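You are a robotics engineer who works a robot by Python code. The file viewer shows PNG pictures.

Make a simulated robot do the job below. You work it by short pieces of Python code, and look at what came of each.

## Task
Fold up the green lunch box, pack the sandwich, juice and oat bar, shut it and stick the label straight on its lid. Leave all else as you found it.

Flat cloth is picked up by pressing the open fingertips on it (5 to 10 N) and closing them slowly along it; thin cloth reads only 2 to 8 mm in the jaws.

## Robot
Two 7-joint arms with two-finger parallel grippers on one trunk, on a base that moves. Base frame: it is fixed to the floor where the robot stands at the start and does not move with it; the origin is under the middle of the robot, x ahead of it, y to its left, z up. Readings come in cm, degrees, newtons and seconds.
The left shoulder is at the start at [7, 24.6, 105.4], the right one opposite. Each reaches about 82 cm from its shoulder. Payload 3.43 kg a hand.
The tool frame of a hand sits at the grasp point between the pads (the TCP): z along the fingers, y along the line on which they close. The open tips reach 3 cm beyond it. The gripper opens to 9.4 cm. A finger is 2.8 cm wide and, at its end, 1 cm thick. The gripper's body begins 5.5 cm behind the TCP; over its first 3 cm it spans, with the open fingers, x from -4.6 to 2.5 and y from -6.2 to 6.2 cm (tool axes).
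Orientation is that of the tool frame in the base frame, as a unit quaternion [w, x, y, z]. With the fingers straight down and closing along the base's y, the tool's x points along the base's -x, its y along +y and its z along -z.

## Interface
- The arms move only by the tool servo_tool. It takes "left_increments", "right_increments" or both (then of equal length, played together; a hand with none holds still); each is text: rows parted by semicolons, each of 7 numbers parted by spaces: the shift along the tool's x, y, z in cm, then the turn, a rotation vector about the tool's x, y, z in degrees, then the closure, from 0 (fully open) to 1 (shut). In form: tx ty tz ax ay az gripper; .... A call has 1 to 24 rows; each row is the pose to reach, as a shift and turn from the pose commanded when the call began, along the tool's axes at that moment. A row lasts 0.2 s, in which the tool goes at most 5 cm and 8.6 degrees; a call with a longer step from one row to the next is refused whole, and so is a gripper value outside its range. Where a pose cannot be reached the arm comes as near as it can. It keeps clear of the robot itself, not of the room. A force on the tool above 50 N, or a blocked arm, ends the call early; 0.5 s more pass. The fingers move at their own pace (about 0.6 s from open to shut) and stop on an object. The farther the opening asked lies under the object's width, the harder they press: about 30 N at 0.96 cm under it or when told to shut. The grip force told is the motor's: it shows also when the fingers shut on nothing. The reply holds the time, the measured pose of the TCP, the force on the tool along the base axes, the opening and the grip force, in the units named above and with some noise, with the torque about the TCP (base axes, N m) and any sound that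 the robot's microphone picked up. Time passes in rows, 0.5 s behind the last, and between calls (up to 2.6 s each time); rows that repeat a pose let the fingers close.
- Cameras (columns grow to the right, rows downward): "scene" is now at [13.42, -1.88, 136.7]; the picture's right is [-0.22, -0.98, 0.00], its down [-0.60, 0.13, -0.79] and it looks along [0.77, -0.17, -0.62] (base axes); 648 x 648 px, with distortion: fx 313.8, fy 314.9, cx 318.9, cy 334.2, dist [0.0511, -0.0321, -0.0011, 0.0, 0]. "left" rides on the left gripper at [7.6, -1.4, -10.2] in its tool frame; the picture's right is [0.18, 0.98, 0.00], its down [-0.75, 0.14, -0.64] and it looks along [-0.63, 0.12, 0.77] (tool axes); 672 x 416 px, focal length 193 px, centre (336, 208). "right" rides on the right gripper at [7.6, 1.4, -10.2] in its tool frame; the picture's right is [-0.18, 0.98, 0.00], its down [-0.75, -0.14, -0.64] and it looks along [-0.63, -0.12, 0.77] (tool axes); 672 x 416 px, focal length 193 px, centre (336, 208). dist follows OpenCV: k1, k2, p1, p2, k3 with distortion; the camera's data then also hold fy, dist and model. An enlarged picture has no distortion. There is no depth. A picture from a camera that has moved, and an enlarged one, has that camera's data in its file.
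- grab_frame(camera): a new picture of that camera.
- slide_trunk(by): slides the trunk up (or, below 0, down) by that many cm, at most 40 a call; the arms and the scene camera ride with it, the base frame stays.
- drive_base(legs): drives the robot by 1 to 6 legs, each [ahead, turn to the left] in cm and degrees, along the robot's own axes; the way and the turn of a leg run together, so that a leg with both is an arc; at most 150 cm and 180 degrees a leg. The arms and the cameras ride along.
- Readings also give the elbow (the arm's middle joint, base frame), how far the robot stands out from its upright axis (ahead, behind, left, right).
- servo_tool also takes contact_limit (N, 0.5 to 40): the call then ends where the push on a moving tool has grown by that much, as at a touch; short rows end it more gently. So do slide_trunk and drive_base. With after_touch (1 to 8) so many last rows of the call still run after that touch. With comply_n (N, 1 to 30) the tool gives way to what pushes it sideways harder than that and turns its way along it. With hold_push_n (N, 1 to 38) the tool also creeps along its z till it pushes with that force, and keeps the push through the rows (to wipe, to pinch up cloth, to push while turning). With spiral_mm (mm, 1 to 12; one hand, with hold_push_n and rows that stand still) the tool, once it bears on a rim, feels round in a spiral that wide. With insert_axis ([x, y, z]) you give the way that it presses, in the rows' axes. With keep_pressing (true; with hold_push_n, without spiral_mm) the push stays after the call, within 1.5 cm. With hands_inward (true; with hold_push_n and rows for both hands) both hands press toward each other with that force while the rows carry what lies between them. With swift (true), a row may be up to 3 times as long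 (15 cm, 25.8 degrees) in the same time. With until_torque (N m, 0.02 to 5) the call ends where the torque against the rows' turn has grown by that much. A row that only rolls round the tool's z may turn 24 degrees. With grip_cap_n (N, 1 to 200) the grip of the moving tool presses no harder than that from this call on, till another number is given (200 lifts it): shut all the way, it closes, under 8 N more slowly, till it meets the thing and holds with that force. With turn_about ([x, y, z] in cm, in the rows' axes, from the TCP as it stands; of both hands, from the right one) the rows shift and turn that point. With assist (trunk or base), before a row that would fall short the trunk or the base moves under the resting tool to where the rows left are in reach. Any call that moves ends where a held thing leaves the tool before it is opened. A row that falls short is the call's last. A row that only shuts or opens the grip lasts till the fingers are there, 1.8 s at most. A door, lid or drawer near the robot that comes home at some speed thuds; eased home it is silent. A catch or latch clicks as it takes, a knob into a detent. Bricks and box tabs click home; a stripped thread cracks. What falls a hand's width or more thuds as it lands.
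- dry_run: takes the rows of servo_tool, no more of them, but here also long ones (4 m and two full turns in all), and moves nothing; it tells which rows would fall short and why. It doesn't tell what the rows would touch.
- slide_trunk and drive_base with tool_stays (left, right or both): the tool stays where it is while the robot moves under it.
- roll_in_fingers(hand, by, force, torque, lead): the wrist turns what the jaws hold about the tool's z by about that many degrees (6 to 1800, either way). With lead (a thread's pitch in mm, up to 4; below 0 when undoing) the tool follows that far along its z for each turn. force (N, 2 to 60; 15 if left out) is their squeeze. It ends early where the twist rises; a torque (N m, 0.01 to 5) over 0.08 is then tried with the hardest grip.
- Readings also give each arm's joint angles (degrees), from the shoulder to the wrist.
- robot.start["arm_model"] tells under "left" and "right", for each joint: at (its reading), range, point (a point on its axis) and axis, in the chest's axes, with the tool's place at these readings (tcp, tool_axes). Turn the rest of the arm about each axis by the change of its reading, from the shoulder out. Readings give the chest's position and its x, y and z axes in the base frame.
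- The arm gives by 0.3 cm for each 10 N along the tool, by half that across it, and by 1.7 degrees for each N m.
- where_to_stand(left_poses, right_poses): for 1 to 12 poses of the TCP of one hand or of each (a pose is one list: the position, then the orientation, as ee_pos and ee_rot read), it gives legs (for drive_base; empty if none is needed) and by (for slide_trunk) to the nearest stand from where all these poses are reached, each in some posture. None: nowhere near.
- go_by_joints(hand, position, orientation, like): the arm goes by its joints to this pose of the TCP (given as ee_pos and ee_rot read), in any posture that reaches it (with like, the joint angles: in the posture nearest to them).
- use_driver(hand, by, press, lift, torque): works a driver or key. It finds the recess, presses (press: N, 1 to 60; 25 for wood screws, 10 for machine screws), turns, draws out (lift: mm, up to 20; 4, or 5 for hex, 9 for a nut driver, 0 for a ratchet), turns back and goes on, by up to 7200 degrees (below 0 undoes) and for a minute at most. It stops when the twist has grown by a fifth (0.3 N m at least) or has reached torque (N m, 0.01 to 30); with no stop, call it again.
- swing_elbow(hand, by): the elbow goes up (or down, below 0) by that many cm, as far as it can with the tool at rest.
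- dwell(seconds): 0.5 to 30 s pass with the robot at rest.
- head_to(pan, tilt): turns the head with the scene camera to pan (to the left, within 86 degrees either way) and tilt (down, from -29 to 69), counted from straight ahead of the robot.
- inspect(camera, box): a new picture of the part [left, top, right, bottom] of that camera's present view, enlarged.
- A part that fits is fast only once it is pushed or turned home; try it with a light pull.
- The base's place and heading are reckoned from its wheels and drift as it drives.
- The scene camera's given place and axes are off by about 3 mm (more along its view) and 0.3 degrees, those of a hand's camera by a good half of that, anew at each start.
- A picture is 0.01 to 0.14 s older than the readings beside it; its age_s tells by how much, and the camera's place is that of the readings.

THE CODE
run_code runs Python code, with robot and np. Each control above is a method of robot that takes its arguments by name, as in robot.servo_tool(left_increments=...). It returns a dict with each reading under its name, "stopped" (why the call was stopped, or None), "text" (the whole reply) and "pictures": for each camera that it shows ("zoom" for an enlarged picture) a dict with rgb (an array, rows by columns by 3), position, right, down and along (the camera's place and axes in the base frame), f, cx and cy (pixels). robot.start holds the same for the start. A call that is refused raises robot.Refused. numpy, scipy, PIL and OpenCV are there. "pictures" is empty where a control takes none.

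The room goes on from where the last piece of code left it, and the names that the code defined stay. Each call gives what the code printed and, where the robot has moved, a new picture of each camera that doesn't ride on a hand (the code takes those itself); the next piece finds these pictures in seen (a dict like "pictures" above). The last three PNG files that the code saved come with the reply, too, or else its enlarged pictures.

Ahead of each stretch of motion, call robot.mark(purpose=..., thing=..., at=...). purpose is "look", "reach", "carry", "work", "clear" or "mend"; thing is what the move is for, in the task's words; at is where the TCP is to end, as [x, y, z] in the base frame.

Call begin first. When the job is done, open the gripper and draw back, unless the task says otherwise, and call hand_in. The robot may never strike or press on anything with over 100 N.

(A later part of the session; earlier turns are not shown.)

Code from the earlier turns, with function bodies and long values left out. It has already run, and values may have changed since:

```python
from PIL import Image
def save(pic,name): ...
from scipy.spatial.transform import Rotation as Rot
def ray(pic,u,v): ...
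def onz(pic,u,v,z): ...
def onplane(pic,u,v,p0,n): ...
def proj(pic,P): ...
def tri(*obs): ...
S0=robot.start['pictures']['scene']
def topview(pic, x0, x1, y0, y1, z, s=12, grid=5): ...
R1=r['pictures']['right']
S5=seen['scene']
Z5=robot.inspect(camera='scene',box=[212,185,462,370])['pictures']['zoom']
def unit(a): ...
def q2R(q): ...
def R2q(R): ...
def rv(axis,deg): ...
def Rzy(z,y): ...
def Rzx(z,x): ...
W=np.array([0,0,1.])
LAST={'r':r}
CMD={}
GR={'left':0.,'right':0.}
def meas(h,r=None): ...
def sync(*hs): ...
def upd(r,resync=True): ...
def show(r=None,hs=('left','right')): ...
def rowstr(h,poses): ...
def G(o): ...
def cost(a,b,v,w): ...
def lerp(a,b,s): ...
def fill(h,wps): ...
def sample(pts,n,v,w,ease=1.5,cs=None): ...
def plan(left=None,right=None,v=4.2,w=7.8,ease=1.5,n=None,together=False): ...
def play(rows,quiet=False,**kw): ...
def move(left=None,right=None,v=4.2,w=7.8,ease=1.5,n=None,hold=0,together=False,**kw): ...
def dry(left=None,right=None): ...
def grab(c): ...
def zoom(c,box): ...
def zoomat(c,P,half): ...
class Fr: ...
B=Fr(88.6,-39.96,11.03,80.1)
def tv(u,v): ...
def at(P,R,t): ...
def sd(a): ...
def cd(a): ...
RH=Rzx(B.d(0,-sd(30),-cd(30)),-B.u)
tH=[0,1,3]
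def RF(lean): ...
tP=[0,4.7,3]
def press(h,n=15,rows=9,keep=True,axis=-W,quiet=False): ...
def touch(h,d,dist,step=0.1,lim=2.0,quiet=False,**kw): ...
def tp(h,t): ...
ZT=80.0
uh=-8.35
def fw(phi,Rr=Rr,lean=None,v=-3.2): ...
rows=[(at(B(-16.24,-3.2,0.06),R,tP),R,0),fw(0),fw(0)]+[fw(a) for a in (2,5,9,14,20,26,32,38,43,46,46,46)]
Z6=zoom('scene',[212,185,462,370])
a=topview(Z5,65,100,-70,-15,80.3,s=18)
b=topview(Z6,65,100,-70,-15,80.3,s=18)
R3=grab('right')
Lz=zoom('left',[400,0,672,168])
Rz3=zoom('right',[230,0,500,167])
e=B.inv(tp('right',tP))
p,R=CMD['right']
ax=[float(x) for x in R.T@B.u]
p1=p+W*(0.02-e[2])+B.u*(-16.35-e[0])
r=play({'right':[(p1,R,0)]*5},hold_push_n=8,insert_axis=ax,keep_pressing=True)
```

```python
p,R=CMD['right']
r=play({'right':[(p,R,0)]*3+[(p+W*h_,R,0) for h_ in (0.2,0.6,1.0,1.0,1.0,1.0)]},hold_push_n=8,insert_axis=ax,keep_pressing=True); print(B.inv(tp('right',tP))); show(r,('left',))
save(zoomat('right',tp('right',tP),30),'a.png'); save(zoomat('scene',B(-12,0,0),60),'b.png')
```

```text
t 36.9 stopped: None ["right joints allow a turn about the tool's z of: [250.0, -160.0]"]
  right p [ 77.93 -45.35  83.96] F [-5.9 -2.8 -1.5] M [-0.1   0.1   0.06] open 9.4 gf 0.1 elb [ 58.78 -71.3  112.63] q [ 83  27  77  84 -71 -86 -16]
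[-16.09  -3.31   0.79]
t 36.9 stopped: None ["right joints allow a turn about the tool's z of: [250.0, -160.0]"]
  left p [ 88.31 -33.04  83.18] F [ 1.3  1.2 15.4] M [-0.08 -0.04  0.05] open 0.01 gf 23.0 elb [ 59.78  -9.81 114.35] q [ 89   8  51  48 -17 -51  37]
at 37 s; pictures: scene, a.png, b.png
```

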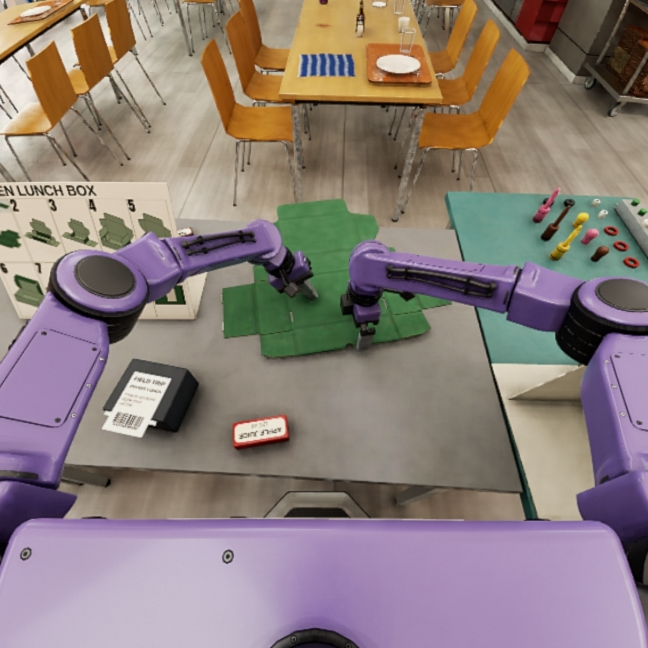

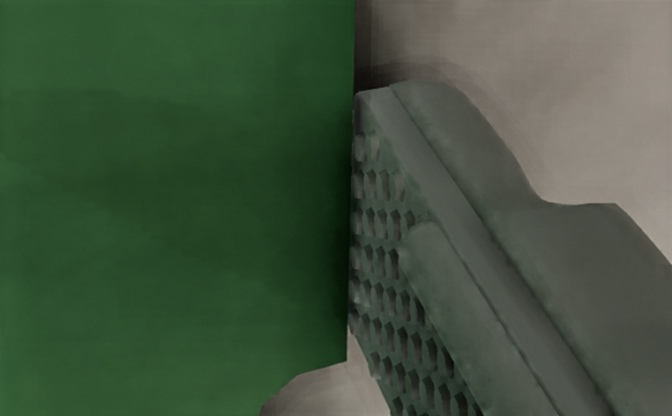

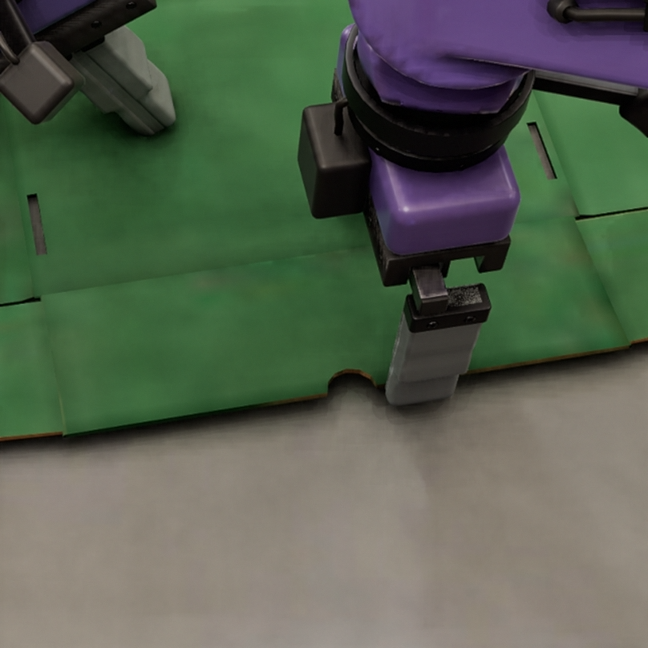

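```python
def arc_rows(h,t,H0,axis,angs,turn=0.0):
    # carry the tool point t round the line (H0, axis); the hand turns by the share 'turn'
    p,R=CMD[h]; c=p+R@np.asarray(t,float); out=[]
    for a in angs:
        Rn=rv(axis,a*turn)@R; out.append((at(H0+rv(axis,a)@(c-H0),Rn,t),Rn,GR[h]))
    return out
HF=B(-8.3,-3.2,0.12)
print(B.inv(HF+rv(B.v,20)@(tp('right',tP)-HF)))
p,R=CMD['right']
robot.mark(purpose='work',thing='green lunch box: fold up the front wall',at=list(at(B(-13.8,-3.2,5.5),R,tP)))
r=play({'right':arc_rows('right',tP,HF,B.v,[2,5,9,13,16,18,18,18,18])},hold_push_n=8,insert_axis=[float(x) for x in R.T@B.d(cd(14),0,-sd(14))],keep_pressing=True); print(B.inv(tp('right',tP)))
save(zoomat('right',tp('right',tP),30),'a.png'); save(zoomat('scene',B(-12,0,0),60),'b.png')
```

```text
[-15.39  -3.31   3.41]
t 39.0 stopped: None ["right joints allow a turn about the tool's z of: [250.0, -160.0]"]
  right p [ 78.7  -45.23  86.25] F [-7.5 -4.3 -1.7] M [-0.14  0.12  0.15] open 9.4 gf 0.2 elb [ 58.99 -71.21 113.89] q [ 86  27  77  84 -68 -88 -17]
[-15.31  -3.35   3.07]
at 39 s; pictures: scene, a.png, b.png
```

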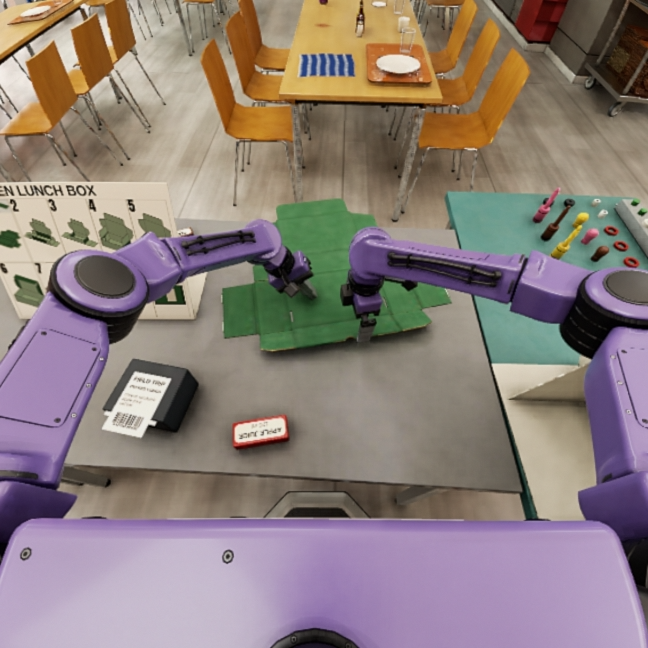

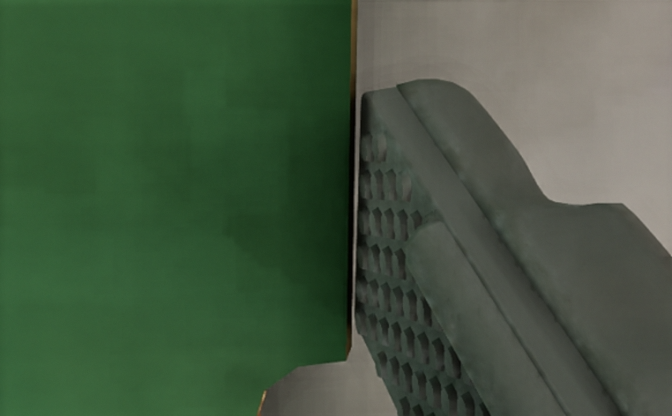

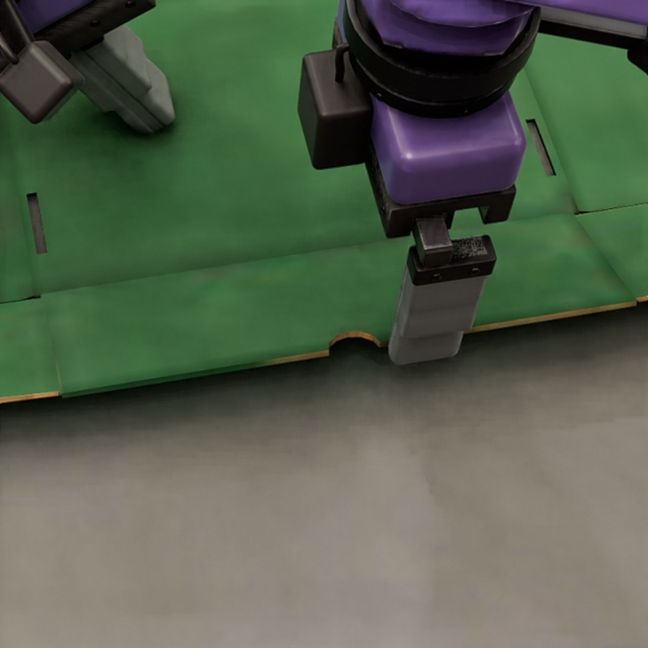

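```python
def edge_info(h,t,H0,du):
    c=tp(h,t)-H0; F=-np.array(LAST['r'][h+'_force']); a=c@du; z=c[2]
    phi=np.degrees(np.arctan2(z,a)); er=(du*a+W*z)/np.hypot(a,z); et=(-du*z+W*a)/np.hypot(a,z)
    print('phi %.1f R %.2f radial %.1f tang %.1f moment %.2f'%(phi,np.hypot(a,z),-F@er,F@et,F@et*np.hypot(a,z)/100))
r=press('left',22,rows=3,quiet=True); show(r)
HF=B(-8.2,-3.2,0.12); p,R=CMD['right']
edge_info('right',tP,HF,-B.u)
r=play({'right':arc_rows('right',tP,HF,B.v,[2,6,10,14,17,17,17])},hold_push_n=9,insert_axis=[float(x) for x in R.T@B.d(cd(30),0,-sd(30))],keep_pressing=True); edge_info('right',tP,HF,-B.u)
save(zoomat('right',tp('right',tP),30),'a.png')
if np.linalg.norm(r['right_force'])>4:
    r=play({'right':arc_rows('right',tP,HF,B.v,[3,7,11,15,17,17,17])},hold_push_n=9,insert_axis=[float(x) for x in R.T@B.d(cd(47),0,-sd(47))],keep_pressing=True); edge_info('right',tP,HF,-B.u)
save(zoomat('right',tp('right',tP),30),'b.png'); save(zoomat('scene',B(-8,0,0),80),'c.png')
```

```text
t 40.4 stopped: None ["left joints allow a turn about the tool's z of: [220.0, -150.0]"]
  left p [ 88.33 -32.88  83.05] F [ 2.2 -0.4 20.6] M [-0.1  -0.08  0.07] open 0.01 gf 22.9 elb [ 59.64  -9.85 114.1 ] q [ 89   8  51  47 -17 -51  36]
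  right p [ 78.57 -45.32  86.43] F [-8. -5. -1.] M [-0.13  0.25  0.2 ] open 9.4 gf 0.6 elb [ 58.94 -71.34 114.04] q [ 86  26  77  83 -68 -88 -17]
phi 23.4 R 7.91 radial 7.7 tang 4.4 moment 0.35
t 41.9 stopped: None ["right joints allow a turn about the tool's z of: [240.0, -160.0]"]
  right p [ 79.91 -44.97  88.26] F [-6.6 -2.7  1.1] M [-0.09  0.28  0.12] open 9.4 gf 0.0 elb [ 59.21 -70.73 114.93] q [ 88  25  78  80 -65 -90 -18]
phi 40.3 R 7.73 radial 6.0 tang 3.7 moment 0.28
t 43.6 stopped: None ["right joints allow a turn about the tool's z of: [240.0, -160.0]"]
  right p [ 81.79 -44.56  89.93] F [-5.4 -2.   0.8] M [-0.07  0.28  0.05] open 9.4 gf 0.3 elb [ 59.49 -69.35 115.65] q [ 89  23  78  75 -62 -92 -20]
phi 59.2 R 7.76 radial 3.6 tang 4.5 moment 0.35
at 44 s; pictures: scene, a.png, b.png, c.png
```

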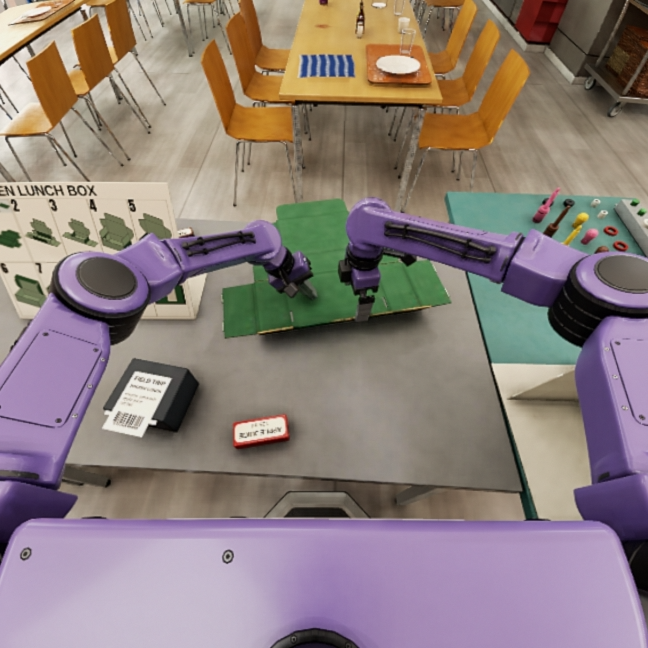

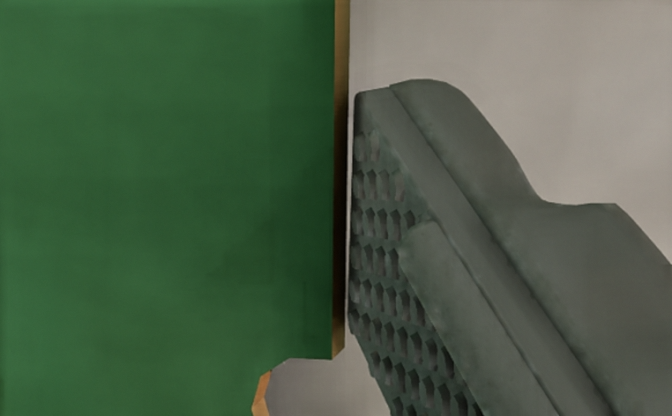

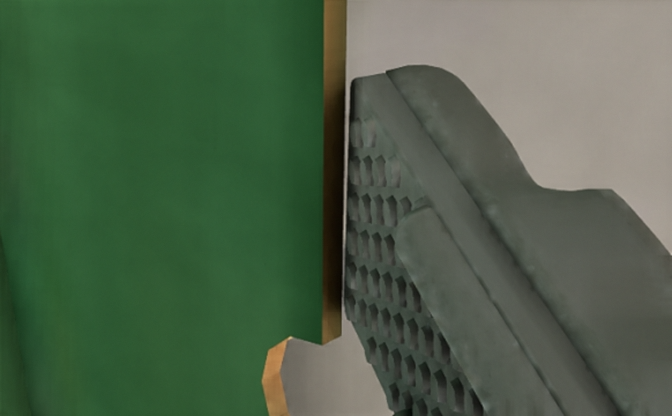

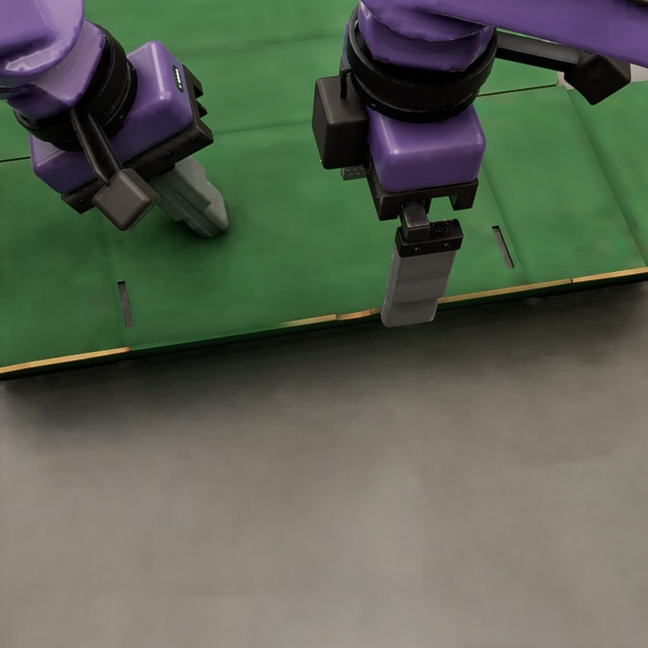

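```python
sync('right'); R=CMD['right'][1]
print(B.inv(tp('right',tP)))
pts=[(-11.2,7.1),(-10.2,7.15),(-9.2,6.9),(-8.3,6.4),(-7.4,6.0),(-6.75,5.8),(-6.75,5.8),(-6.75,5.8),(-6.75,5.8)]
r=play({'right':[(at(B(a,-3.3,b),R,tP),R,0) for a,b in pts]}); edge_info('right',tP,HF,-B.u)
Ra=grab('right'); save(Ra,'a.png')
robot.mark(purpose='reach',thing='green lunch box: front wall',at=list(B(-8.3,-3.3,8.4)))
r=move(right=[(B(-8.3,-3.3,8.4),R,G(5))],v=1.5,hold=2); 
Rb=grab('right'); save(Rb,'b.png'); save(zoomat('scene',B(-8,0,0),100),'c.png')
```

```text
[-12.17  -3.26   6.78]
t 45.5 stopped: None ["right joints allow a turn about the tool's z of: [240.0, -140.0]"]
  right p [ 87.18 -43.42  89.1 ] F [-4.2 -1.1  2.7] M [0.   0.25 0.01] open 9.4 gf 0.0 elb [ 60.41 -64.14 113.75] q [ 87  12  79  54 -58 -93 -31]
phi 104.9 R 6.02 radial 1.5 tang 4.9 moment 0.29
t 47.9 stopped: None ["right joints allow a turn about the tool's z of: [240.0, -160.0]"]
  right p [ 81.45 -44.7   88.18] F [-1.2 -0.7  0.5] M [ 0.01  0.03 -0.01] open 5.06 gf 0.5 elb [ 59.46 -69.79 114.86] q [ 89  24  77  77 -63 -89 -20]
at 48 s; pictures: scene, a.png, b.png, c.png
```

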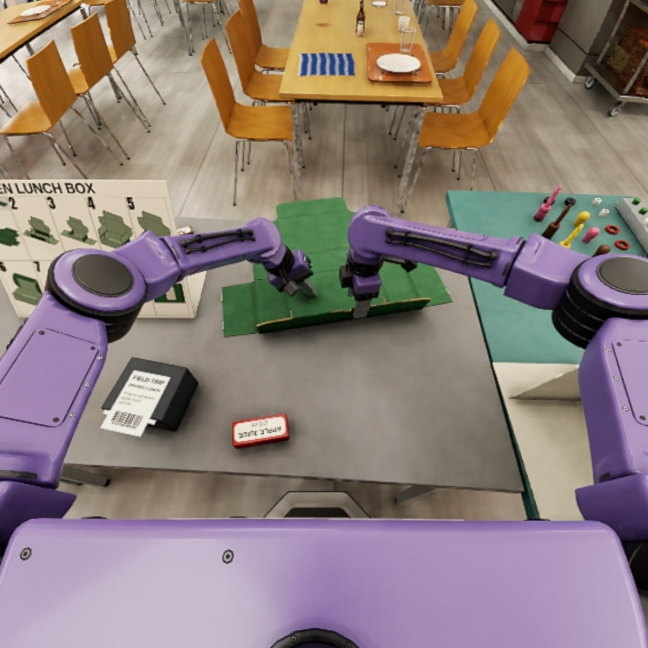

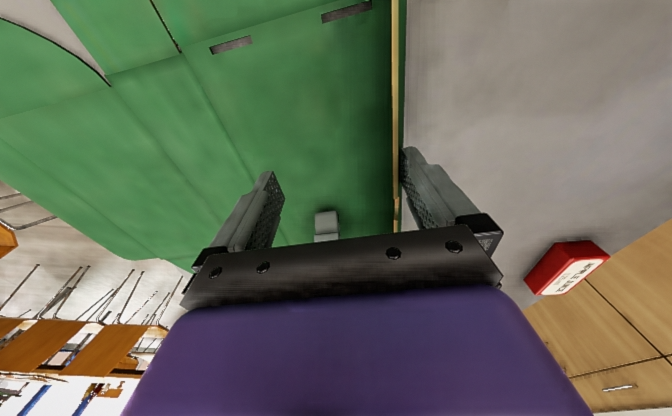

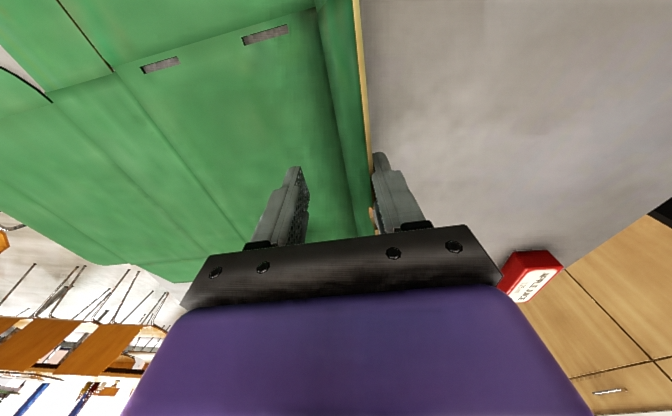

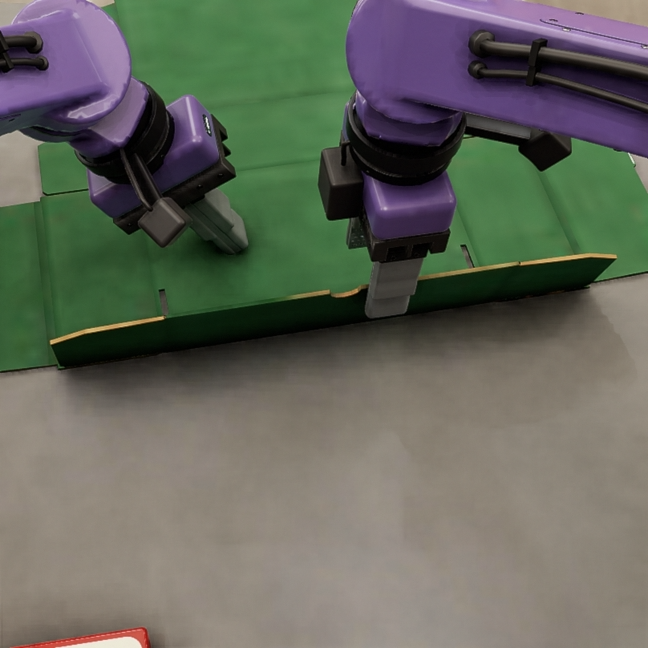

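```python
R=CMD['right'][1]; sync('right'); g5=G(5); t5=[0,2.53,3]
edge_info('right',t5,HF,-B.u)
def wallpt(phi,rad,v=-3.3): return B(-8.2-rad*cd(phi),v,0.12+rad*sd(phi))
robot.mark(purpose='work',thing='green lunch box: crease the front wall',at=list(at(wallpt(140,6.2),R,t5)))
rows=[(at(wallpt(a,b),R,t5),R,g5) for a,b in [(70,5.9),(79,6.1),(90,6.2),(101,6.2),(112,6.2),(123,6.2),(133,6.2),(139,6.2),(140,6.2),(140,6.2),(140,6.2)]]
r=play({'right':rows}); edge_info('right',t5,HF,-B.u)
save(grab('right'),'a.png')
for seq in ([134,125,116,112,112,112,112],[106,98,90,90,90,90]):
    r=play({'right':[(at(wallpt(a,6.2),R,t5),R,g5) for a in seq]},quiet=True); edge_info('right',t5,HF,-B.u)
Rb=grab('right'); save(Rb,'b.png'); save(zoomat('scene',B(-8,0,0),100),'c.png')
```

```text
phi 66.7 R 5.40 radial 1.0 tang 1.0 moment 0.05
t 50.2 stopped: None ["right joints allow a turn about the tool's z of: [220.0, -140.0]"]
  right p [ 87.99 -43.44  87.44] F [-7.1  0.3  5.4] M [0.01 0.33 0.05] open 5.15 gf 3.8 elb [ 60.66 -61.7  113.07] q [ 85   8  78  46 -58 -91 -35]
phi 136.5 R 6.18 radial -1.3 tang 8.7 moment 0.54
phi 111.5 R 6.36 radial -1.2 tang 1.9 moment 0.12
phi 88.4 R 6.25 radial 1.2 tang -0.2 moment -0.01
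at 53 s; pictures: scene, a.png, b.png, c.png
```

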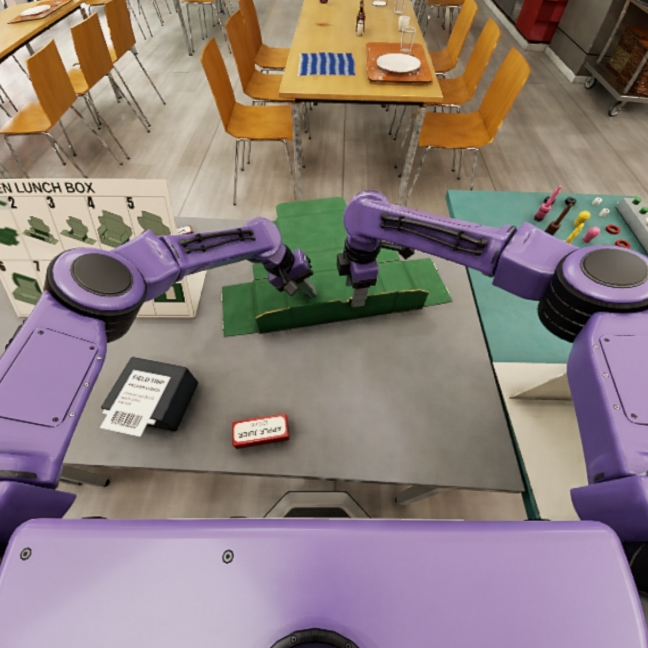

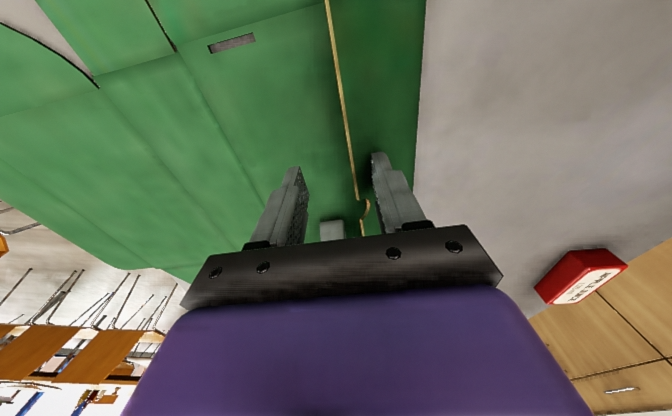

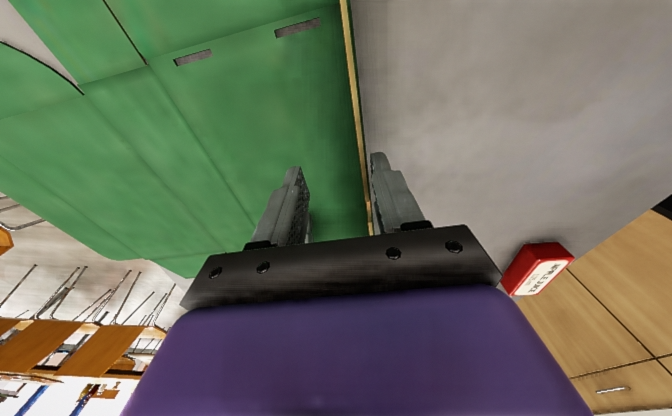

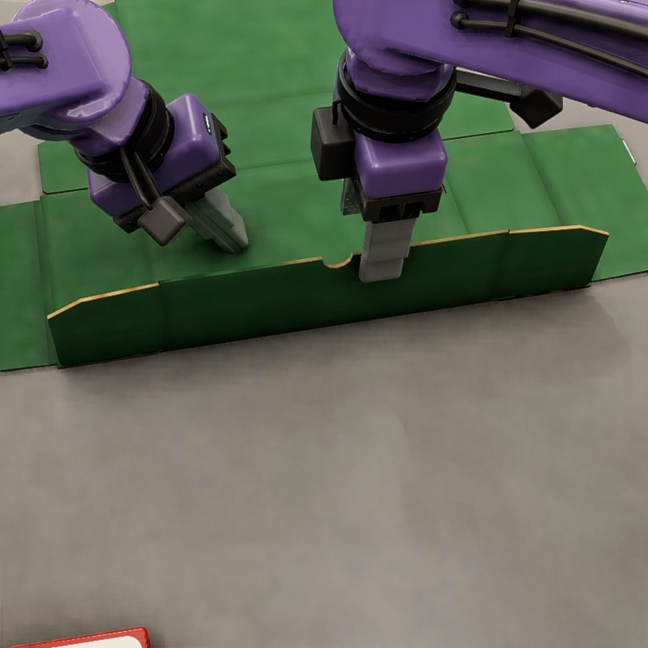

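```python
for pt in [(345,5),(352,70),(361,150),(366,195)]: print(B.inv(onz(Rb,*pt,87.9)))
for pt in [(274,31),(319,19),(173,60),(211,50),(147,65)]: print('floor',B.inv(onz(Rb,*pt,80.3)))
S6=grab('scene')
# dispenser and juice
Zd=zoom('scene',[90,340,310,470]); save(Zd,'a.png')
Image.fromarray(topview(Zd,42,75,-40,12,80,s=16,grid=5)).save('b.png')
```

```text
[ -7.71 -12.22   7.9 ]
[-7.72 -9.94  7.9 ]
[-7.77 -5.75  7.9 ]
[-7.81 -2.19  7.9 ]
floor [ -2.42 -12.7    0.3 ]
floor [ -5.89 -12.72   0.3 ]
floor [  6.45 -12.53   0.3 ]
floor [  2.96 -12.55   0.3 ]
floor [  8.87 -12.62   0.3 ]
at 53 s; pictures: a.png, b.png
```

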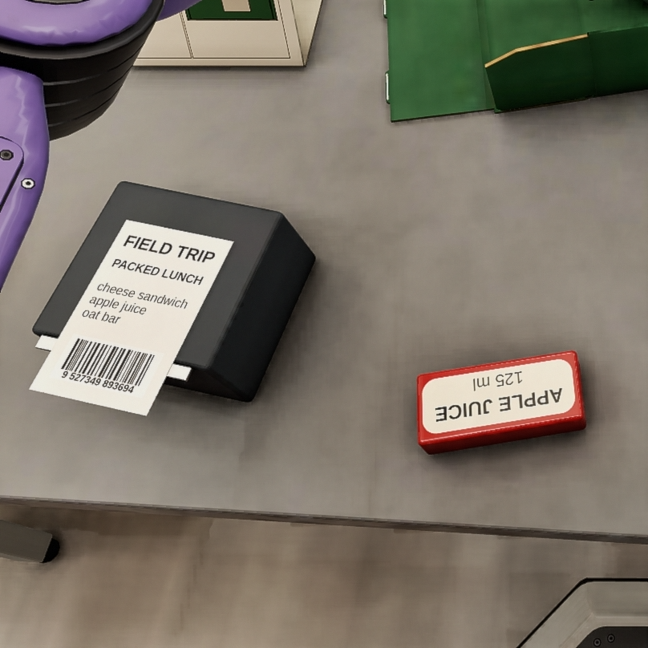

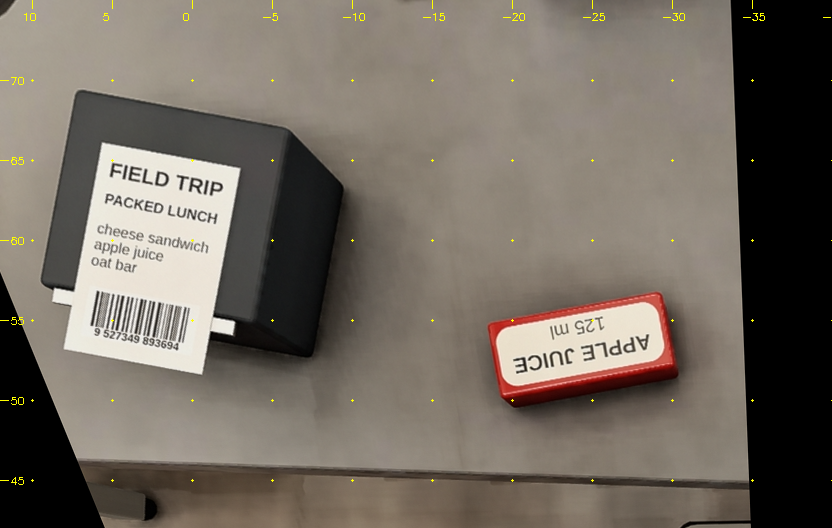

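```python
AM=robot.start['arm_model']
def fk(h,q,r=None):
    r=r or LAST['r']; m=AM[h]; Rr_=np.eye(3); t=np.zeros(3); pts=[]; axs=[]
    for i in range(7):
        a=np.array(m['axis'][i]); c=np.array(m['point'][i])
        pts.append(Rr_@c+t); axs.append(Rr_@a)
        Ri=rv(a,q[i]-m['at'][i]); t=Rr_@(c-Ri@c)+t; Rr_=Rr_@Ri
    C=np.array(r['chest axes']).T; o=np.array(r['chest position'])
    return C@(Rr_@np.array(m['tcp'])+t)+o, C@Rr_@np.array(m['tool_axes']).T, np.array(pts)@C.T+o, np.array(axs)@C.T
def ik(h,p,R,q0,r=None,it=60):
    q=np.array(q0,float); rg=np.array(AM[h]['range'])
    for k in range(it):
        pp,RR,pts,axs=fk(h,q,r); e=np.concatenate([p-pp,20*Rot.from_matrix(R@RR.T).as_rotvec()])
        if np.linalg.norm(e)<0.02: break
        J=np.concatenate([np.cross(axs,pp-pts),20*axs],1).T
        dq=np.degrees(J.T@np.linalg.solve(J@J.T+1.0*np.eye(6),e)); dq*=min(1,10/np.abs(dq).max())
        q=np.clip(q+dq,rg[:,0]+1,rg[:,1]-1)
    return q,np.linalg.norm(e),pts
def sim(h,wps,r=None,q=None,start=None):
    q=np.array(LAST['r'][h+'_joint angles']) if q is None else q; pts=fill(h,wps)
    if start is not None: pts[0]=start
    for a,b in zip(pts,pts[1:]):
        n=int(np.ceil(cost(a,b,3,6))); em=0
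        for i in range(n):
            p,R,_=lerp(a,b,(i+1)/n); q,e,P=ik(h,p,R,q,r); em=max(em,e)
        print(h,'p',p,'err %.2f'%em,'q',np.round(q).astype(int),'elb',P[3],'wr',P[5])
    return q
for h in ('left','right'): print(fk(h,LAST['r'][h+'_joint angles'])[0],LAST['r'][h+'_ee_pos'])
B2=Fr(68.5,-41.5,-2,ZT)
def lidpose(F,phi,gam,inc,L=17,vt=-13,sgn=1,op=9.4,off=0):
    rad=F.d(cd(phi),0,sd(phi)); nrm=F.d(-sd(phi),0,cd(phi))
    z=cd(inc)*(cd(gam)*F.v+sd(gam)*rad)-sd(inc)*nrm
    R=Rzy(z,-sgn*nrm); t=[0,sgn*op/2,3]
    return (at(F(8.5,vt,0.15)+rad*L+nrm*off,R,t),R,G(op))
for sgn in (1,-1):
    print(sgn); w_=[(CMD['right'][0]+5*W,None,None),(B2(15,-24,14),lidpose(B2,5,20,25,vt=-21,sgn=sgn)[1],0),lidpose(B2,4,20,25,vt=-21,sgn=sgn),lidpose(B2,4,20,25,vt=-15,sgn=sgn),lidpose(B2,45,10,12,sgn=sgn),lidpose(B2,90,-10,5,sgn=sgn),lidpose(B2,140,-15,5,sgn=sgn)]
    sim('right',w_)
```

```text
[ 88.4  -32.9   83.26] [88.34, -32.87, 83.01]
[ 83.58 -44.2   89.6 ] [83.4, -44.34, 89.45]
1
right p [ 83.57 -44.28  94.4 ] err 0.00 q [ 95  21  78  71 -54 -96 -22] elb [ 59.76 -68.2  117.9 ] wr [ 82.98 -44.38 113.39]
right p [ 82.65 -66.01  94.  ] err 0.01 q [  53   69  113   83  -16  -59 -166] elb [ 43.27 -87.11 109.29] wr [ 75.52 -81.95 101.5 ]
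right p [ 92.55 -64.04  86.83] err 0.01 q [  60   37  113   37  -14  -75 -171] elb [ 53.84 -76.24 104.82] wr [ 85.55 -79.98  94.44]
right p [ 92.76 -58.05  86.83] err 0.00 q [  59   37  110   46  -19  -64 -170] elb [ 53.77 -76.03 104.42] wr [ 85.76 -73.99  94.44]
right p [ 84.56 -57.    95.62] err 17.86 q [  23   41  146   82  -33  -72 -171] elb [ 43.3  -78.81  96.02] wr [ 75.04 -69.42  90.4 ]
right p [ 71.51 -57.15  97.6 ] err 41.80 q [  -7   81  146  119  -16  -53 -171] elb [ 33.86 -89.64 109.6 ] wr [ 57.14 -73.12  91.93]
right p [ 59.75 -56.7   87.72] err 61.54 q [ -8  85 139 118  22 -50  -2] elb [ 33.81 -90.01 111.41] wr [ 54.31 -74.8   89.6 ]
-1
right p [ 83.57 -44.28  94.4 ] err 0.00 q [ 95  21  78  71 -54 -96 -22] elb [ 59.76 -68.2  117.9 ] wr [ 82.98 -44.38 113.39]
right p [ 82.65 -66.01  94.  ] err 0.00 q [ 72  70  89  83  -4 -56   5] elb [ 44.17 -87.29 112.23] wr [ 75.53 -81.95 101.49]
right p [ 92.55 -64.04  86.83] err 0.01 q [ 67  38  91  36   4 -72   3] elb [ 54.55 -76.56 106.85] wr [ 85.56 -79.99  94.44]
right p [ 92.76 -58.05  86.83] err 0.00 q [ 68  38  89  46   0 -61   2] elb [ 54.75 -76.38 107.06] wr [ 85.77 -73.99  94.44]
right p [ 84.56 -57.    95.62] err 0.00 q [ 54  55 110  75  10 -63 -45] elb [ 47.74 -83.23 105.81] wr [ 78.86 -75.12  96.14]
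right p [ 71.51 -57.15  97.6 ] err 0.00 q [ 44  76 116 104   1 -62 -86] elb [ 39.69 -88.69 110.26] wr [ 69.22 -75.73 100.89]
right p [ 59.75 -56.7   87.72] err 4.02 q [ -16   84  146  118   20  -50 -171] elb [ 33.28 -89.97 110.97] wr [ 53.44 -74.72  88.87]
at 53 s; pictures: none, as the robot has not moved
```

```python
im=Image.fromarray(np.asarray(S5['rgb']).astype(np.uint8)).crop((488,260,648,520)).resize((640,1040),Image.BICUBIC); im.save('a.png')
im=Image.fromarray(np.asarray(R1['rgb']).astype(np.uint8)).crop((0,50,260,330)).resize((780,840),Image.BICUBIC); im.save('b.png')
im=Image.fromarray(np.asarray(S0['rgb']).astype(np.uint8)).crop((520,220,648,400)).resize((640,900),Image.BICUBIC); im.save('c.png')
```

```text
at 53 s; pictures: a.png, b.png, c.png
```

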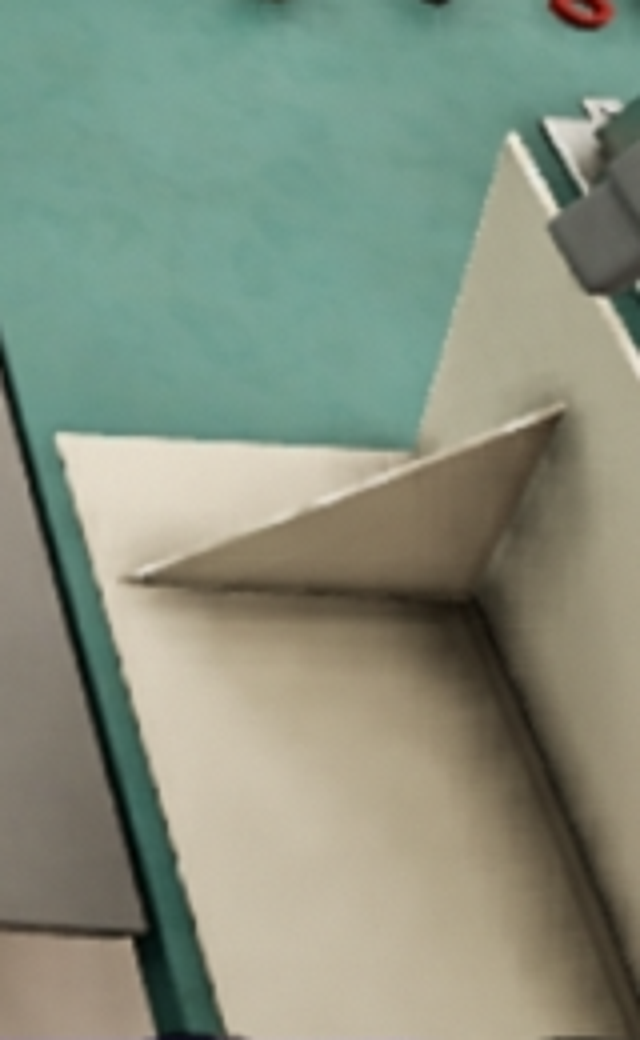

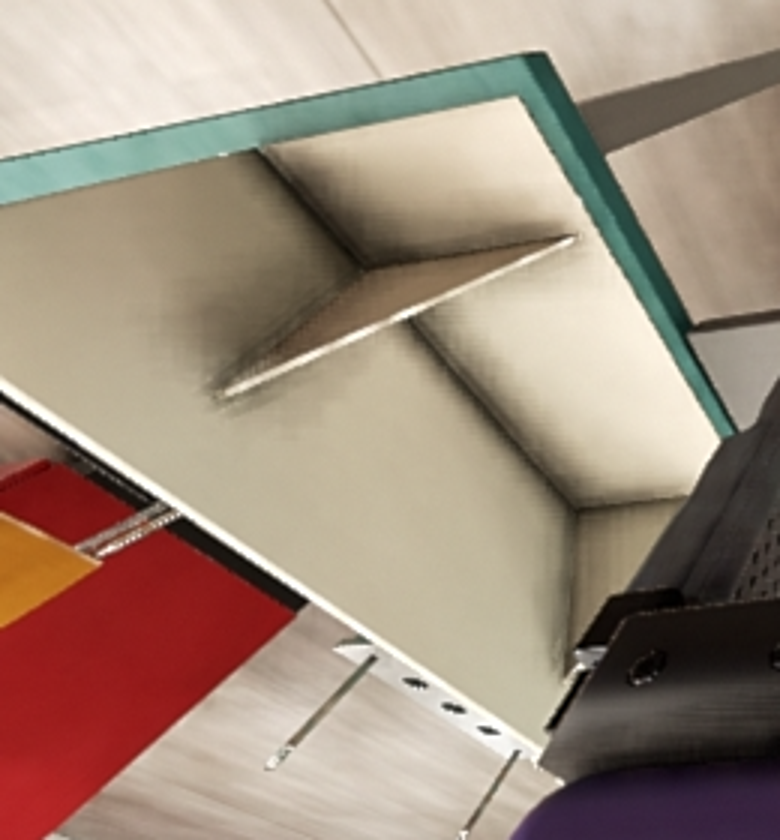

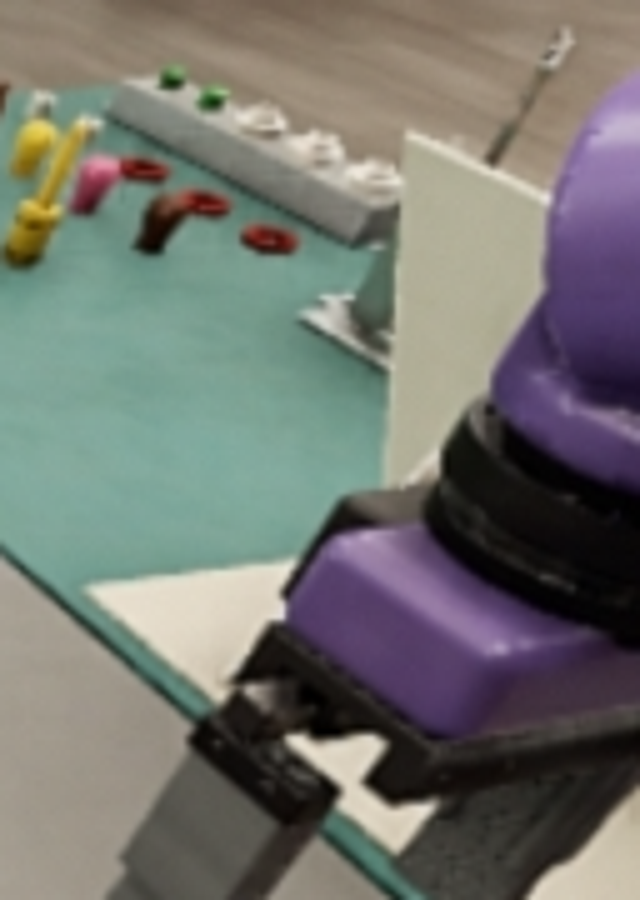

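```python
print('top far corner',tri((S5,488+512/4,260+133/4),(S0,520+408/5,220+131/5)))
print('plate corner',tri((S5,488+57/4,260+435/4),(S0,520+86/5,220+584/5)))
print('gusset top',tri((S5,488+565/4,260+405/4),(R1,565/3,50+680/3)), 'foot',onz(S5,488+125/4,260+580/4,80.4))
print('near gusset foot',onz(R1,577/3,50+237/3,80.4))
P,_=tri((S5,488+512/4,260+133/4),(S0,520+408/5,220+131/5))
print('top edge',onz(R1,0,50+383/3,P[2]),onz(R1,530/3,50+752/3,P[2]))
```

```text
top far corner (array([ 68.73, -81.87, 106.38]), [0.02, 0.02])
plate corner (array([ 68.33, -77.03,  80.52]), [0.01, 0.01])
gusset top (array([ 60.24, -84.25, 100.39]), [0.31, 0.31]) foot [ 60.04 -78.22  80.4 ]
near gusset foot [ 35.26 -77.3   80.4 ]
top edge [ 31.25 -79.76 106.38] [ 59.04 -81.51 106.38]
at 53 s; pictures: none, as the robot has not moved
```

```python
def swing(h,q,dz,r=None):
    p,R,P,_=fk(h,q,r); z0=P[3][2]; q=np.array(q,float); rg=np.array(AM[h]['range'])
    for k in range(200):
        pp,RR,pts,axs=fk(h,q,r); J=np.concatenate([np.cross(axs,pp-pts),20*axs],1).T
        nvec=np.linalg.svd(J)[2][-1]; de=(np.cross(axs[:3],pts[3]-pts[:3]).T@nvec[:3])[2]
        if (pts[3][2]-z0-dz)*np.sign(dz)>0 or abs(de)<0.3: break
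        q,e,_=ik(h,p,R,q+nvec*np.sign(de*dz)*2,r)
    return q
def segd(a,b,c,d):
    s=np.linspace(0,1,25)[:,None]; A=a+(b-a)*s; Bq=c+(d-c)*s
    return np.linalg.norm(A[:,None]-Bq[None],axis=2).min()
OBS={'nbtop':(np.array([26,-79.5,106.4]),np.array([68.7,-81.9,106.4])),'nbend':(np.array([68.7,-81.9,106.4]),np.array([69,-96,80.])),'nbgus':(np.array([60.2,-84.2,100.4]),np.array([60,-78.2,80.4])),
 'cardside':(np.array([81,-5.3,80.]),np.array([96,-5.3,106.7])),'cardtop':(np.array([96,-5.3,106.7]),np.array([95.5,37.5,106.7]))}
def clear(P,p,R):
    segs={'upper':(P[1],P[3]),'fore':(P[3],P[5]),'hand':(P[5],p-5.5*R[:,2]),'cam':(p+R@np.array([7.6,0,-10.2]),p+R@np.array([3,0,-14]))}
    return min((round(segd(*s,*o),1),n,m) for n,s in segs.items() for m,o in OBS.items())
def sim(h,wps,r=None,q=None,start=None):
    q=np.array(LAST['r'][h+'_joint angles']) if q is None else q; pts=fill(h,wps)
    if start is not None: pts[0]=start
    for a,b in zip(pts,pts[1:]):
        n=int(np.ceil(cost(a,b,3,6))); em=0; cl=(99,)
        for i in range(n):
            p,R,_=lerp(a,b,(i+1)/n); q,e,P=ik(h,p,R,q,r); em=max(em,e); cl=min(cl,clear(P,p,R))
        print(h,'p',p,'err %.2f'%em,'q',np.round(q).astype(int),'elb',P[3],'wr',P[5],cl)
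    return q
B2=Fr(68.5,-41,-2,ZT); sgn=-1
for dz in (0,6,10):
    q=swing('right',LAST['r']['right_joint angles'],dz) if dz else None
    print(dz); w_=[(CMD['right'][0]+5*W,None,None),lidpose(B2,12,15,25,vt=-22,sgn=sgn),lidpose(B2,4,15,25,vt=-21,sgn=sgn),lidpose(B2,4,15,25,vt=-15,sgn=sgn),lidpose(B2,30,-5,20,sgn=sgn),lidpose(B2,60,-30,10,sgn=sgn),lidpose(B2,90,-45,5,sgn=sgn),lidpose(B2,140,-45,5,sgn=sgn)]
    sim('right',w_,q=q)
```

```text
0
right p [ 83.57 -44.28  94.4 ] err 0.00 q [ 95  21  78  71 -54 -96 -22] elb [ 59.76 -68.2  117.9 ] wr [ 82.98 -44.38 113.39] (np.float64(16.9), 'fore', 'nbtop')
right p [ 91.49 -64.52  89.05] err 0.00 q [ 65  43  99  43  -1 -74  -2] elb [ 53.25 -78.41 106.93] wr [ 84.89 -80.94  95.98] (np.float64(2.6), 'fore', 'nbtop')
right p [ 92.61 -63.56  86.84] err 0.01 q [ 67  30  97  22   2 -86   6] elb [ 56.33 -72.85 106.13] wr [ 87.02 -80.01  94.54] (np.float64(4.6), 'fore', 'nbtop')
right p [ 92.82 -57.57  86.84] err 0.00 q [ 67  33  95  37  -3 -71   5] elb [ 55.78 -74.07 106.25] wr [ 87.24 -74.02  94.54] (np.float64(7.1), 'fore', 'nbtop')
right p [ 88.58 -55.92  93.42] err 0.00 q [ 68  42 100  54  -4 -78 -16] elb [ 53.81 -78.19 107.91] wr [ 86.07 -73.63  99.83] (np.float64(3.3), 'fore', 'nbtop')
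right p [ 81.05 -56.3   98.37] err 0.00 q [ 73  55 101  77 -15 -85 -30] elb [ 50.51 -82.87 111.18] wr [ 82.31 -72.55 108.13] (np.float64(2.7), 'fore', 'nbtop')
right p [ 71.54 -55.94  98.97] err 0.00 q [ 73  76 102 115 -43 -66 -39] elb [ 41.92 -88.46 113.84] wr [ 69.42 -69.25 112.37] (np.float64(4.5), 'fore', 'nbtop')
right p [ 58.89 -55.5   88.46] err 0.02 q [ 110  109   21  141 -149    0  -47] elb [ 25.4  -89.31 110.69] wr [ 47.11 -68.47  95.8 ] (np.float64(0.5), 'fore', 'nbtop')
6
right p [ 83.57 -44.28  94.4 ] err 0.00 q [110  14  53  71 -38 -79 -33] elb [ 59.18 -65.41 124.26] wr [ 82.98 -44.38 113.39] (np.float64(20.8), 'upper', 'nbtop')
right p [ 91.49 -64.52  89.05] err 0.00 q [ 76  42  72  43  22 -73 -11] elb [ 54.39 -78.21 109.75] wr [ 84.89 -80.94  95.98] (np.float64(2.6), 'fore', 'nbtop')
right p [ 92.61 -63.56  86.84] err 0.02 q [ 72  30  72  22  26 -85   2] elb [ 56.79 -72.75 107.22] wr [ 87.02 -80.01  94.54] (np.float64(4.5), 'fore', 'nbtop')
right p [ 92.82 -57.57  86.84] err 0.00 q [ 75  32  70  37  21 -70  -3] elb [ 56.79 -73.74 108.68] wr [ 87.25 -74.02  94.54] (np.float64(7.2), 'fore', 'nbtop')
right p [ 88.58 -55.92  93.42] err 0.00 q [ 81  42  74  54  17 -75 -26] elb [ 54.99 -78.02 111.74] wr [ 86.07 -73.63  99.83] (np.float64(5.2), 'fore', 'nbtop')
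right p [ 81.05 -56.3   98.37] err 0.00 q [ 93  54  73  77   0 -79 -42] elb [ 51.33 -82.7  116.16] wr [ 82.31 -72.55 108.13] (np.float64(5.1), 'fore', 'nbtop')
right p [ 71.54 -55.94  98.97] err 0.00 q [104  75  69 115 -37 -59 -46] elb [ 42.31 -88.37 117.5 ] wr [ 69.42 -69.25 112.37] (np.float64(7.4), 'fore', 'nbtop')
right p [ 58.89 -55.5   88.46] err 0.02 q [ 110  109   21  141 -135    0  -62] elb [ 25.41 -89.31 110.71] wr [ 47.11 -68.47  95.81] (np.float64(0.9), 'fore', 'nbtop')
10
right p [ 83.57 -44.28  94.4 ] err 0.00 q [119   4  35  71 -20 -68 -45] elb [ 58.02 -61.28 128.17] wr [ 82.99 -44.38 113.39] (np.float64(20.8), 'upper', 'nbtop')
right p [ 91.49 -64.52  89.05] err 0.00 q [ 83  39  53  43  40 -74 -16] elb [ 55.41 -77.39 111.65] wr [ 84.89 -80.94  95.98] (np.float64(3.1), 'fore', 'nbtop')
right p [ 92.61 -63.56  86.84] err 0.02 q [ 76  28  54  22  43 -86  -1] elb [ 57.17 -72.4  107.92] wr [ 87.02 -80.01  94.55] (np.float64(4.8), 'fore', 'nbtop')
right p [ 92.82 -57.57  86.84] err 0.00 q [ 81  29  52  37  40 -71  -8] elb [ 57.59 -72.9  110.24] wr [ 87.25 -74.02  94.54] (np.float64(7.5), 'fore', 'nbtop')
right p [ 88.58 -55.92  93.42] err 0.00 q [ 90  39  55  54  34 -76 -33] elb [ 56.04 -76.97 114.45] wr [ 86.07 -73.63  99.83] (np.float64(6.6), 'fore', 'nbend')
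right p [ 81.05 -56.3   98.37] err 0.00 q [106  49  51  77  14 -76 -52] elb [ 52.25 -81.4  120.19] wr [ 82.31 -72.55 108.13] (np.float64(6.5), 'fore', 'nbend')
right p [ 71.54 -55.94  98.97] err 0.00 q [130  68  38 115 -27 -51 -57] elb [ 42.99 -87.39 122.35] wr [ 69.42 -69.25 112.37] (np.float64(9.2), 'fore', 'nbend')
right p [ 58.89 -55.5   88.46] err 0.02 q [ 116  115   17  141  -90   -8 -106] elb [ 22.92 -88.07 108.35] wr [ 47.11 -68.46  95.82] (np.float64(0.3), 'fore', 'nbtop')
at 53 s; pictures: none, as the robot has not moved
```

```python
B2=Fr(68.5,-42.3,-2,ZT)
def lidL(F,phi,inc,yaw,roll,L,vt):
    # left hand: fingers point down and to the right; roll 0: pads above one another, 90: closing along u
    z=-cd(inc)*(cd(yaw)*F.v-sd(yaw)*F.u)-sd(inc)*W
    R=Rzx(z,-F.u)@rv([0,0,1],roll)
    rad=F.d(cd(phi),0,sd(phi)); return R,rad
R,_=lidL(B2,0,50,28,0,0,0); print(R)
R,_=lidL(B2,0,50,0,90,0,0); print(R)
R,_=lidL(B2,0,50,0,-90,0,0); print(R)
robot.mark(purpose='reach',thing='green lunch box: front wall',at=list(B(-7.9,-3.3,6.4)))
r=upd(robot.swing_elbow(hand='right',by=10),False); sync('right'); show(r)
```

```text
[[-0.96  0.03  0.28]
 [-0.15  0.8  -0.58]
 [-0.24 -0.6  -0.77]]
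[[ 0.03  1.   -0.02]
 [ 0.77 -0.03 -0.64]
 [-0.64 -0.   -0.77]]
[[-0.03 -1.   -0.02]
 [-0.77  0.03 -0.64]
 [ 0.64 -0.   -0.77]]
t 54.8 stopped: None []
  left p [ 88.34 -32.88  83.03] F [ 1.5 -0.1 21.1] M [-0.18 -0.07 -0.01] open 0.01 gf 23.2 elb [ 59.59  -9.75 114.3 ] q [ 89   8  51  48 -17 -51  37]
  right p [ 83.45 -44.36  89.44] F [-0.1  0.1 -0.9] M [ 0.02  0.   -0.01] open 5.06 gf 0.0 elb [ 59.62 -61.77 124.55] q [111   6  38  70 -29 -65 -42]
at 55 s; pictures: scene
```

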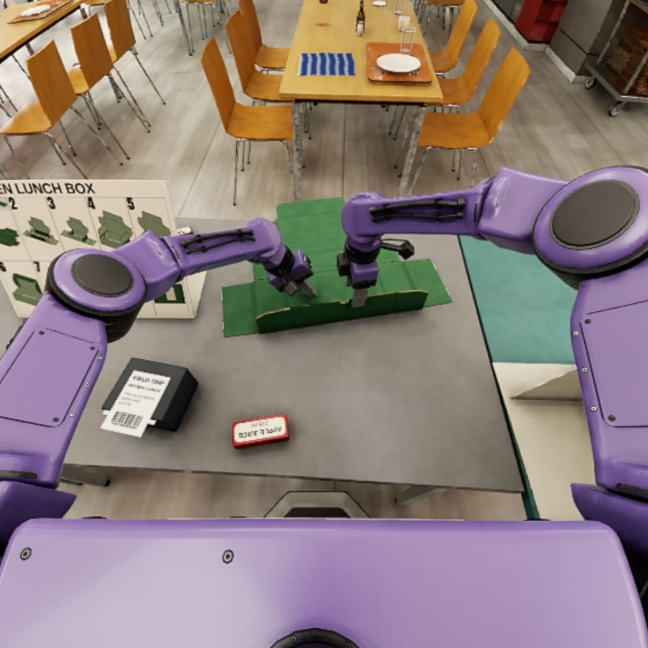

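```python
Rg=RF(-2)
r=move(right=[(B(-7.6,-3.3,8.2),Rg,G(3.5)),(B(-7.9,-3.3,6.4),Rg,G(2))],v=1.5,quiet=True)
r=play({'right':[(CMD['right'][0],Rg,1)]})
sync('left')
Rl,_=lidL(B2,0,50,28,0,0,0); tL=[0,4.7,3]
Rg2=rv(W,-13.03)@Rg
Rg3=rv(B2.v,12)@Rg2
robot.mark(purpose='carry',thing='green lunch box blank',at=list(B2(-6,-3.3,16.3)))
r=move(left=[(CMD['left'][0]+3*W+1.0*B.v,None,1)],v=2,ease=0,quiet=True)
mid=lerp((B(-7.9,-3.3,7.4),rv(B.v,1)@Rg,1),(B2(-7.9,-3.3,7.4),rv(B2.v,1)@Rg2,1),0.6)
Lw=[(at(B(2,12,9),RH,tH),RH,0.7),(at(B2(22,21,12),Rl,tL),Rl,0),(at(B2(25.5,21.5,8),Rl,tL),Rl,0)]
Rw=[(B(-9,-3.3,7.0),Rg,1),mid,(B2(-6,-3.3,16.3),Rg3,1)]
sim('left',Lw); sim('right',Rw)
```

```text
t 57.1 stopped: None ["right joints allow a turn about the tool's z of: [200.0, -150.0]"]
  right p [ 81.6  -44.71  86.25] F [-1.5 -2.2  0.1] M [-0.04  0.05  0.31] open 0.72 gf 29.7 elb [ 60.   -61.87 123.25] q [108   5  37  70 -28 -66 -42]
!! off left 1.0 1.0
left p [ 88.15 -27.18  92.1 ] err 0.00 q [103  19  50  62 -15 -57  41] elb [ 58.17  -4.19 120.73] wr [ 86.32 -17.86 108.55] (np.float64(15.7), 'fore', 'cardside')
left p [ 90.24 -24.12  97.1 ] err 0.00 q [106  30  54  70 -21 -47  26] elb [ 56.05   0.65 121.91] wr [ 84.88 -13.15 111.65] (np.float64(14.0), 'hand', 'cardside')
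left p [ 93.76 -23.74  93.1 ] err 0.01 q [ 96  23  58  53 -17 -52  20] elb [ 57.99  -2.58 117.61] wr [ 88.39 -12.77 107.65] (np.float64(10.3), 'fore', 'cardside')
right p [ 80.4  -44.92  87.  ] err 0.00 q [112   7  36  75 -29 -64 -41] elb [ 59.51 -62.49 124.68] wr [ 81.05 -44.78 105.99] (np.float64(20.8), 'upper', 'nbtop')
right p [ 68.88 -45.08  87.4 ] err 0.00 q [126   8  31 105 -35 -47 -24] elb [ 56.54 -63.19 131.25] wr [ 69.88 -45.01 106.37] (np.float64(20.8), 'upper', 'nbtop')
right p [ 62.39 -45.39  96.3 ] err 0.00 q [138  16  37 115 -17 -64 -19] elb [ 52.38 -67.15 135.87] wr [ 66.98 -45.54 114.74] (np.float64(20.8), 'upper', 'nbtop')
at 58 s; pictures: scene
```

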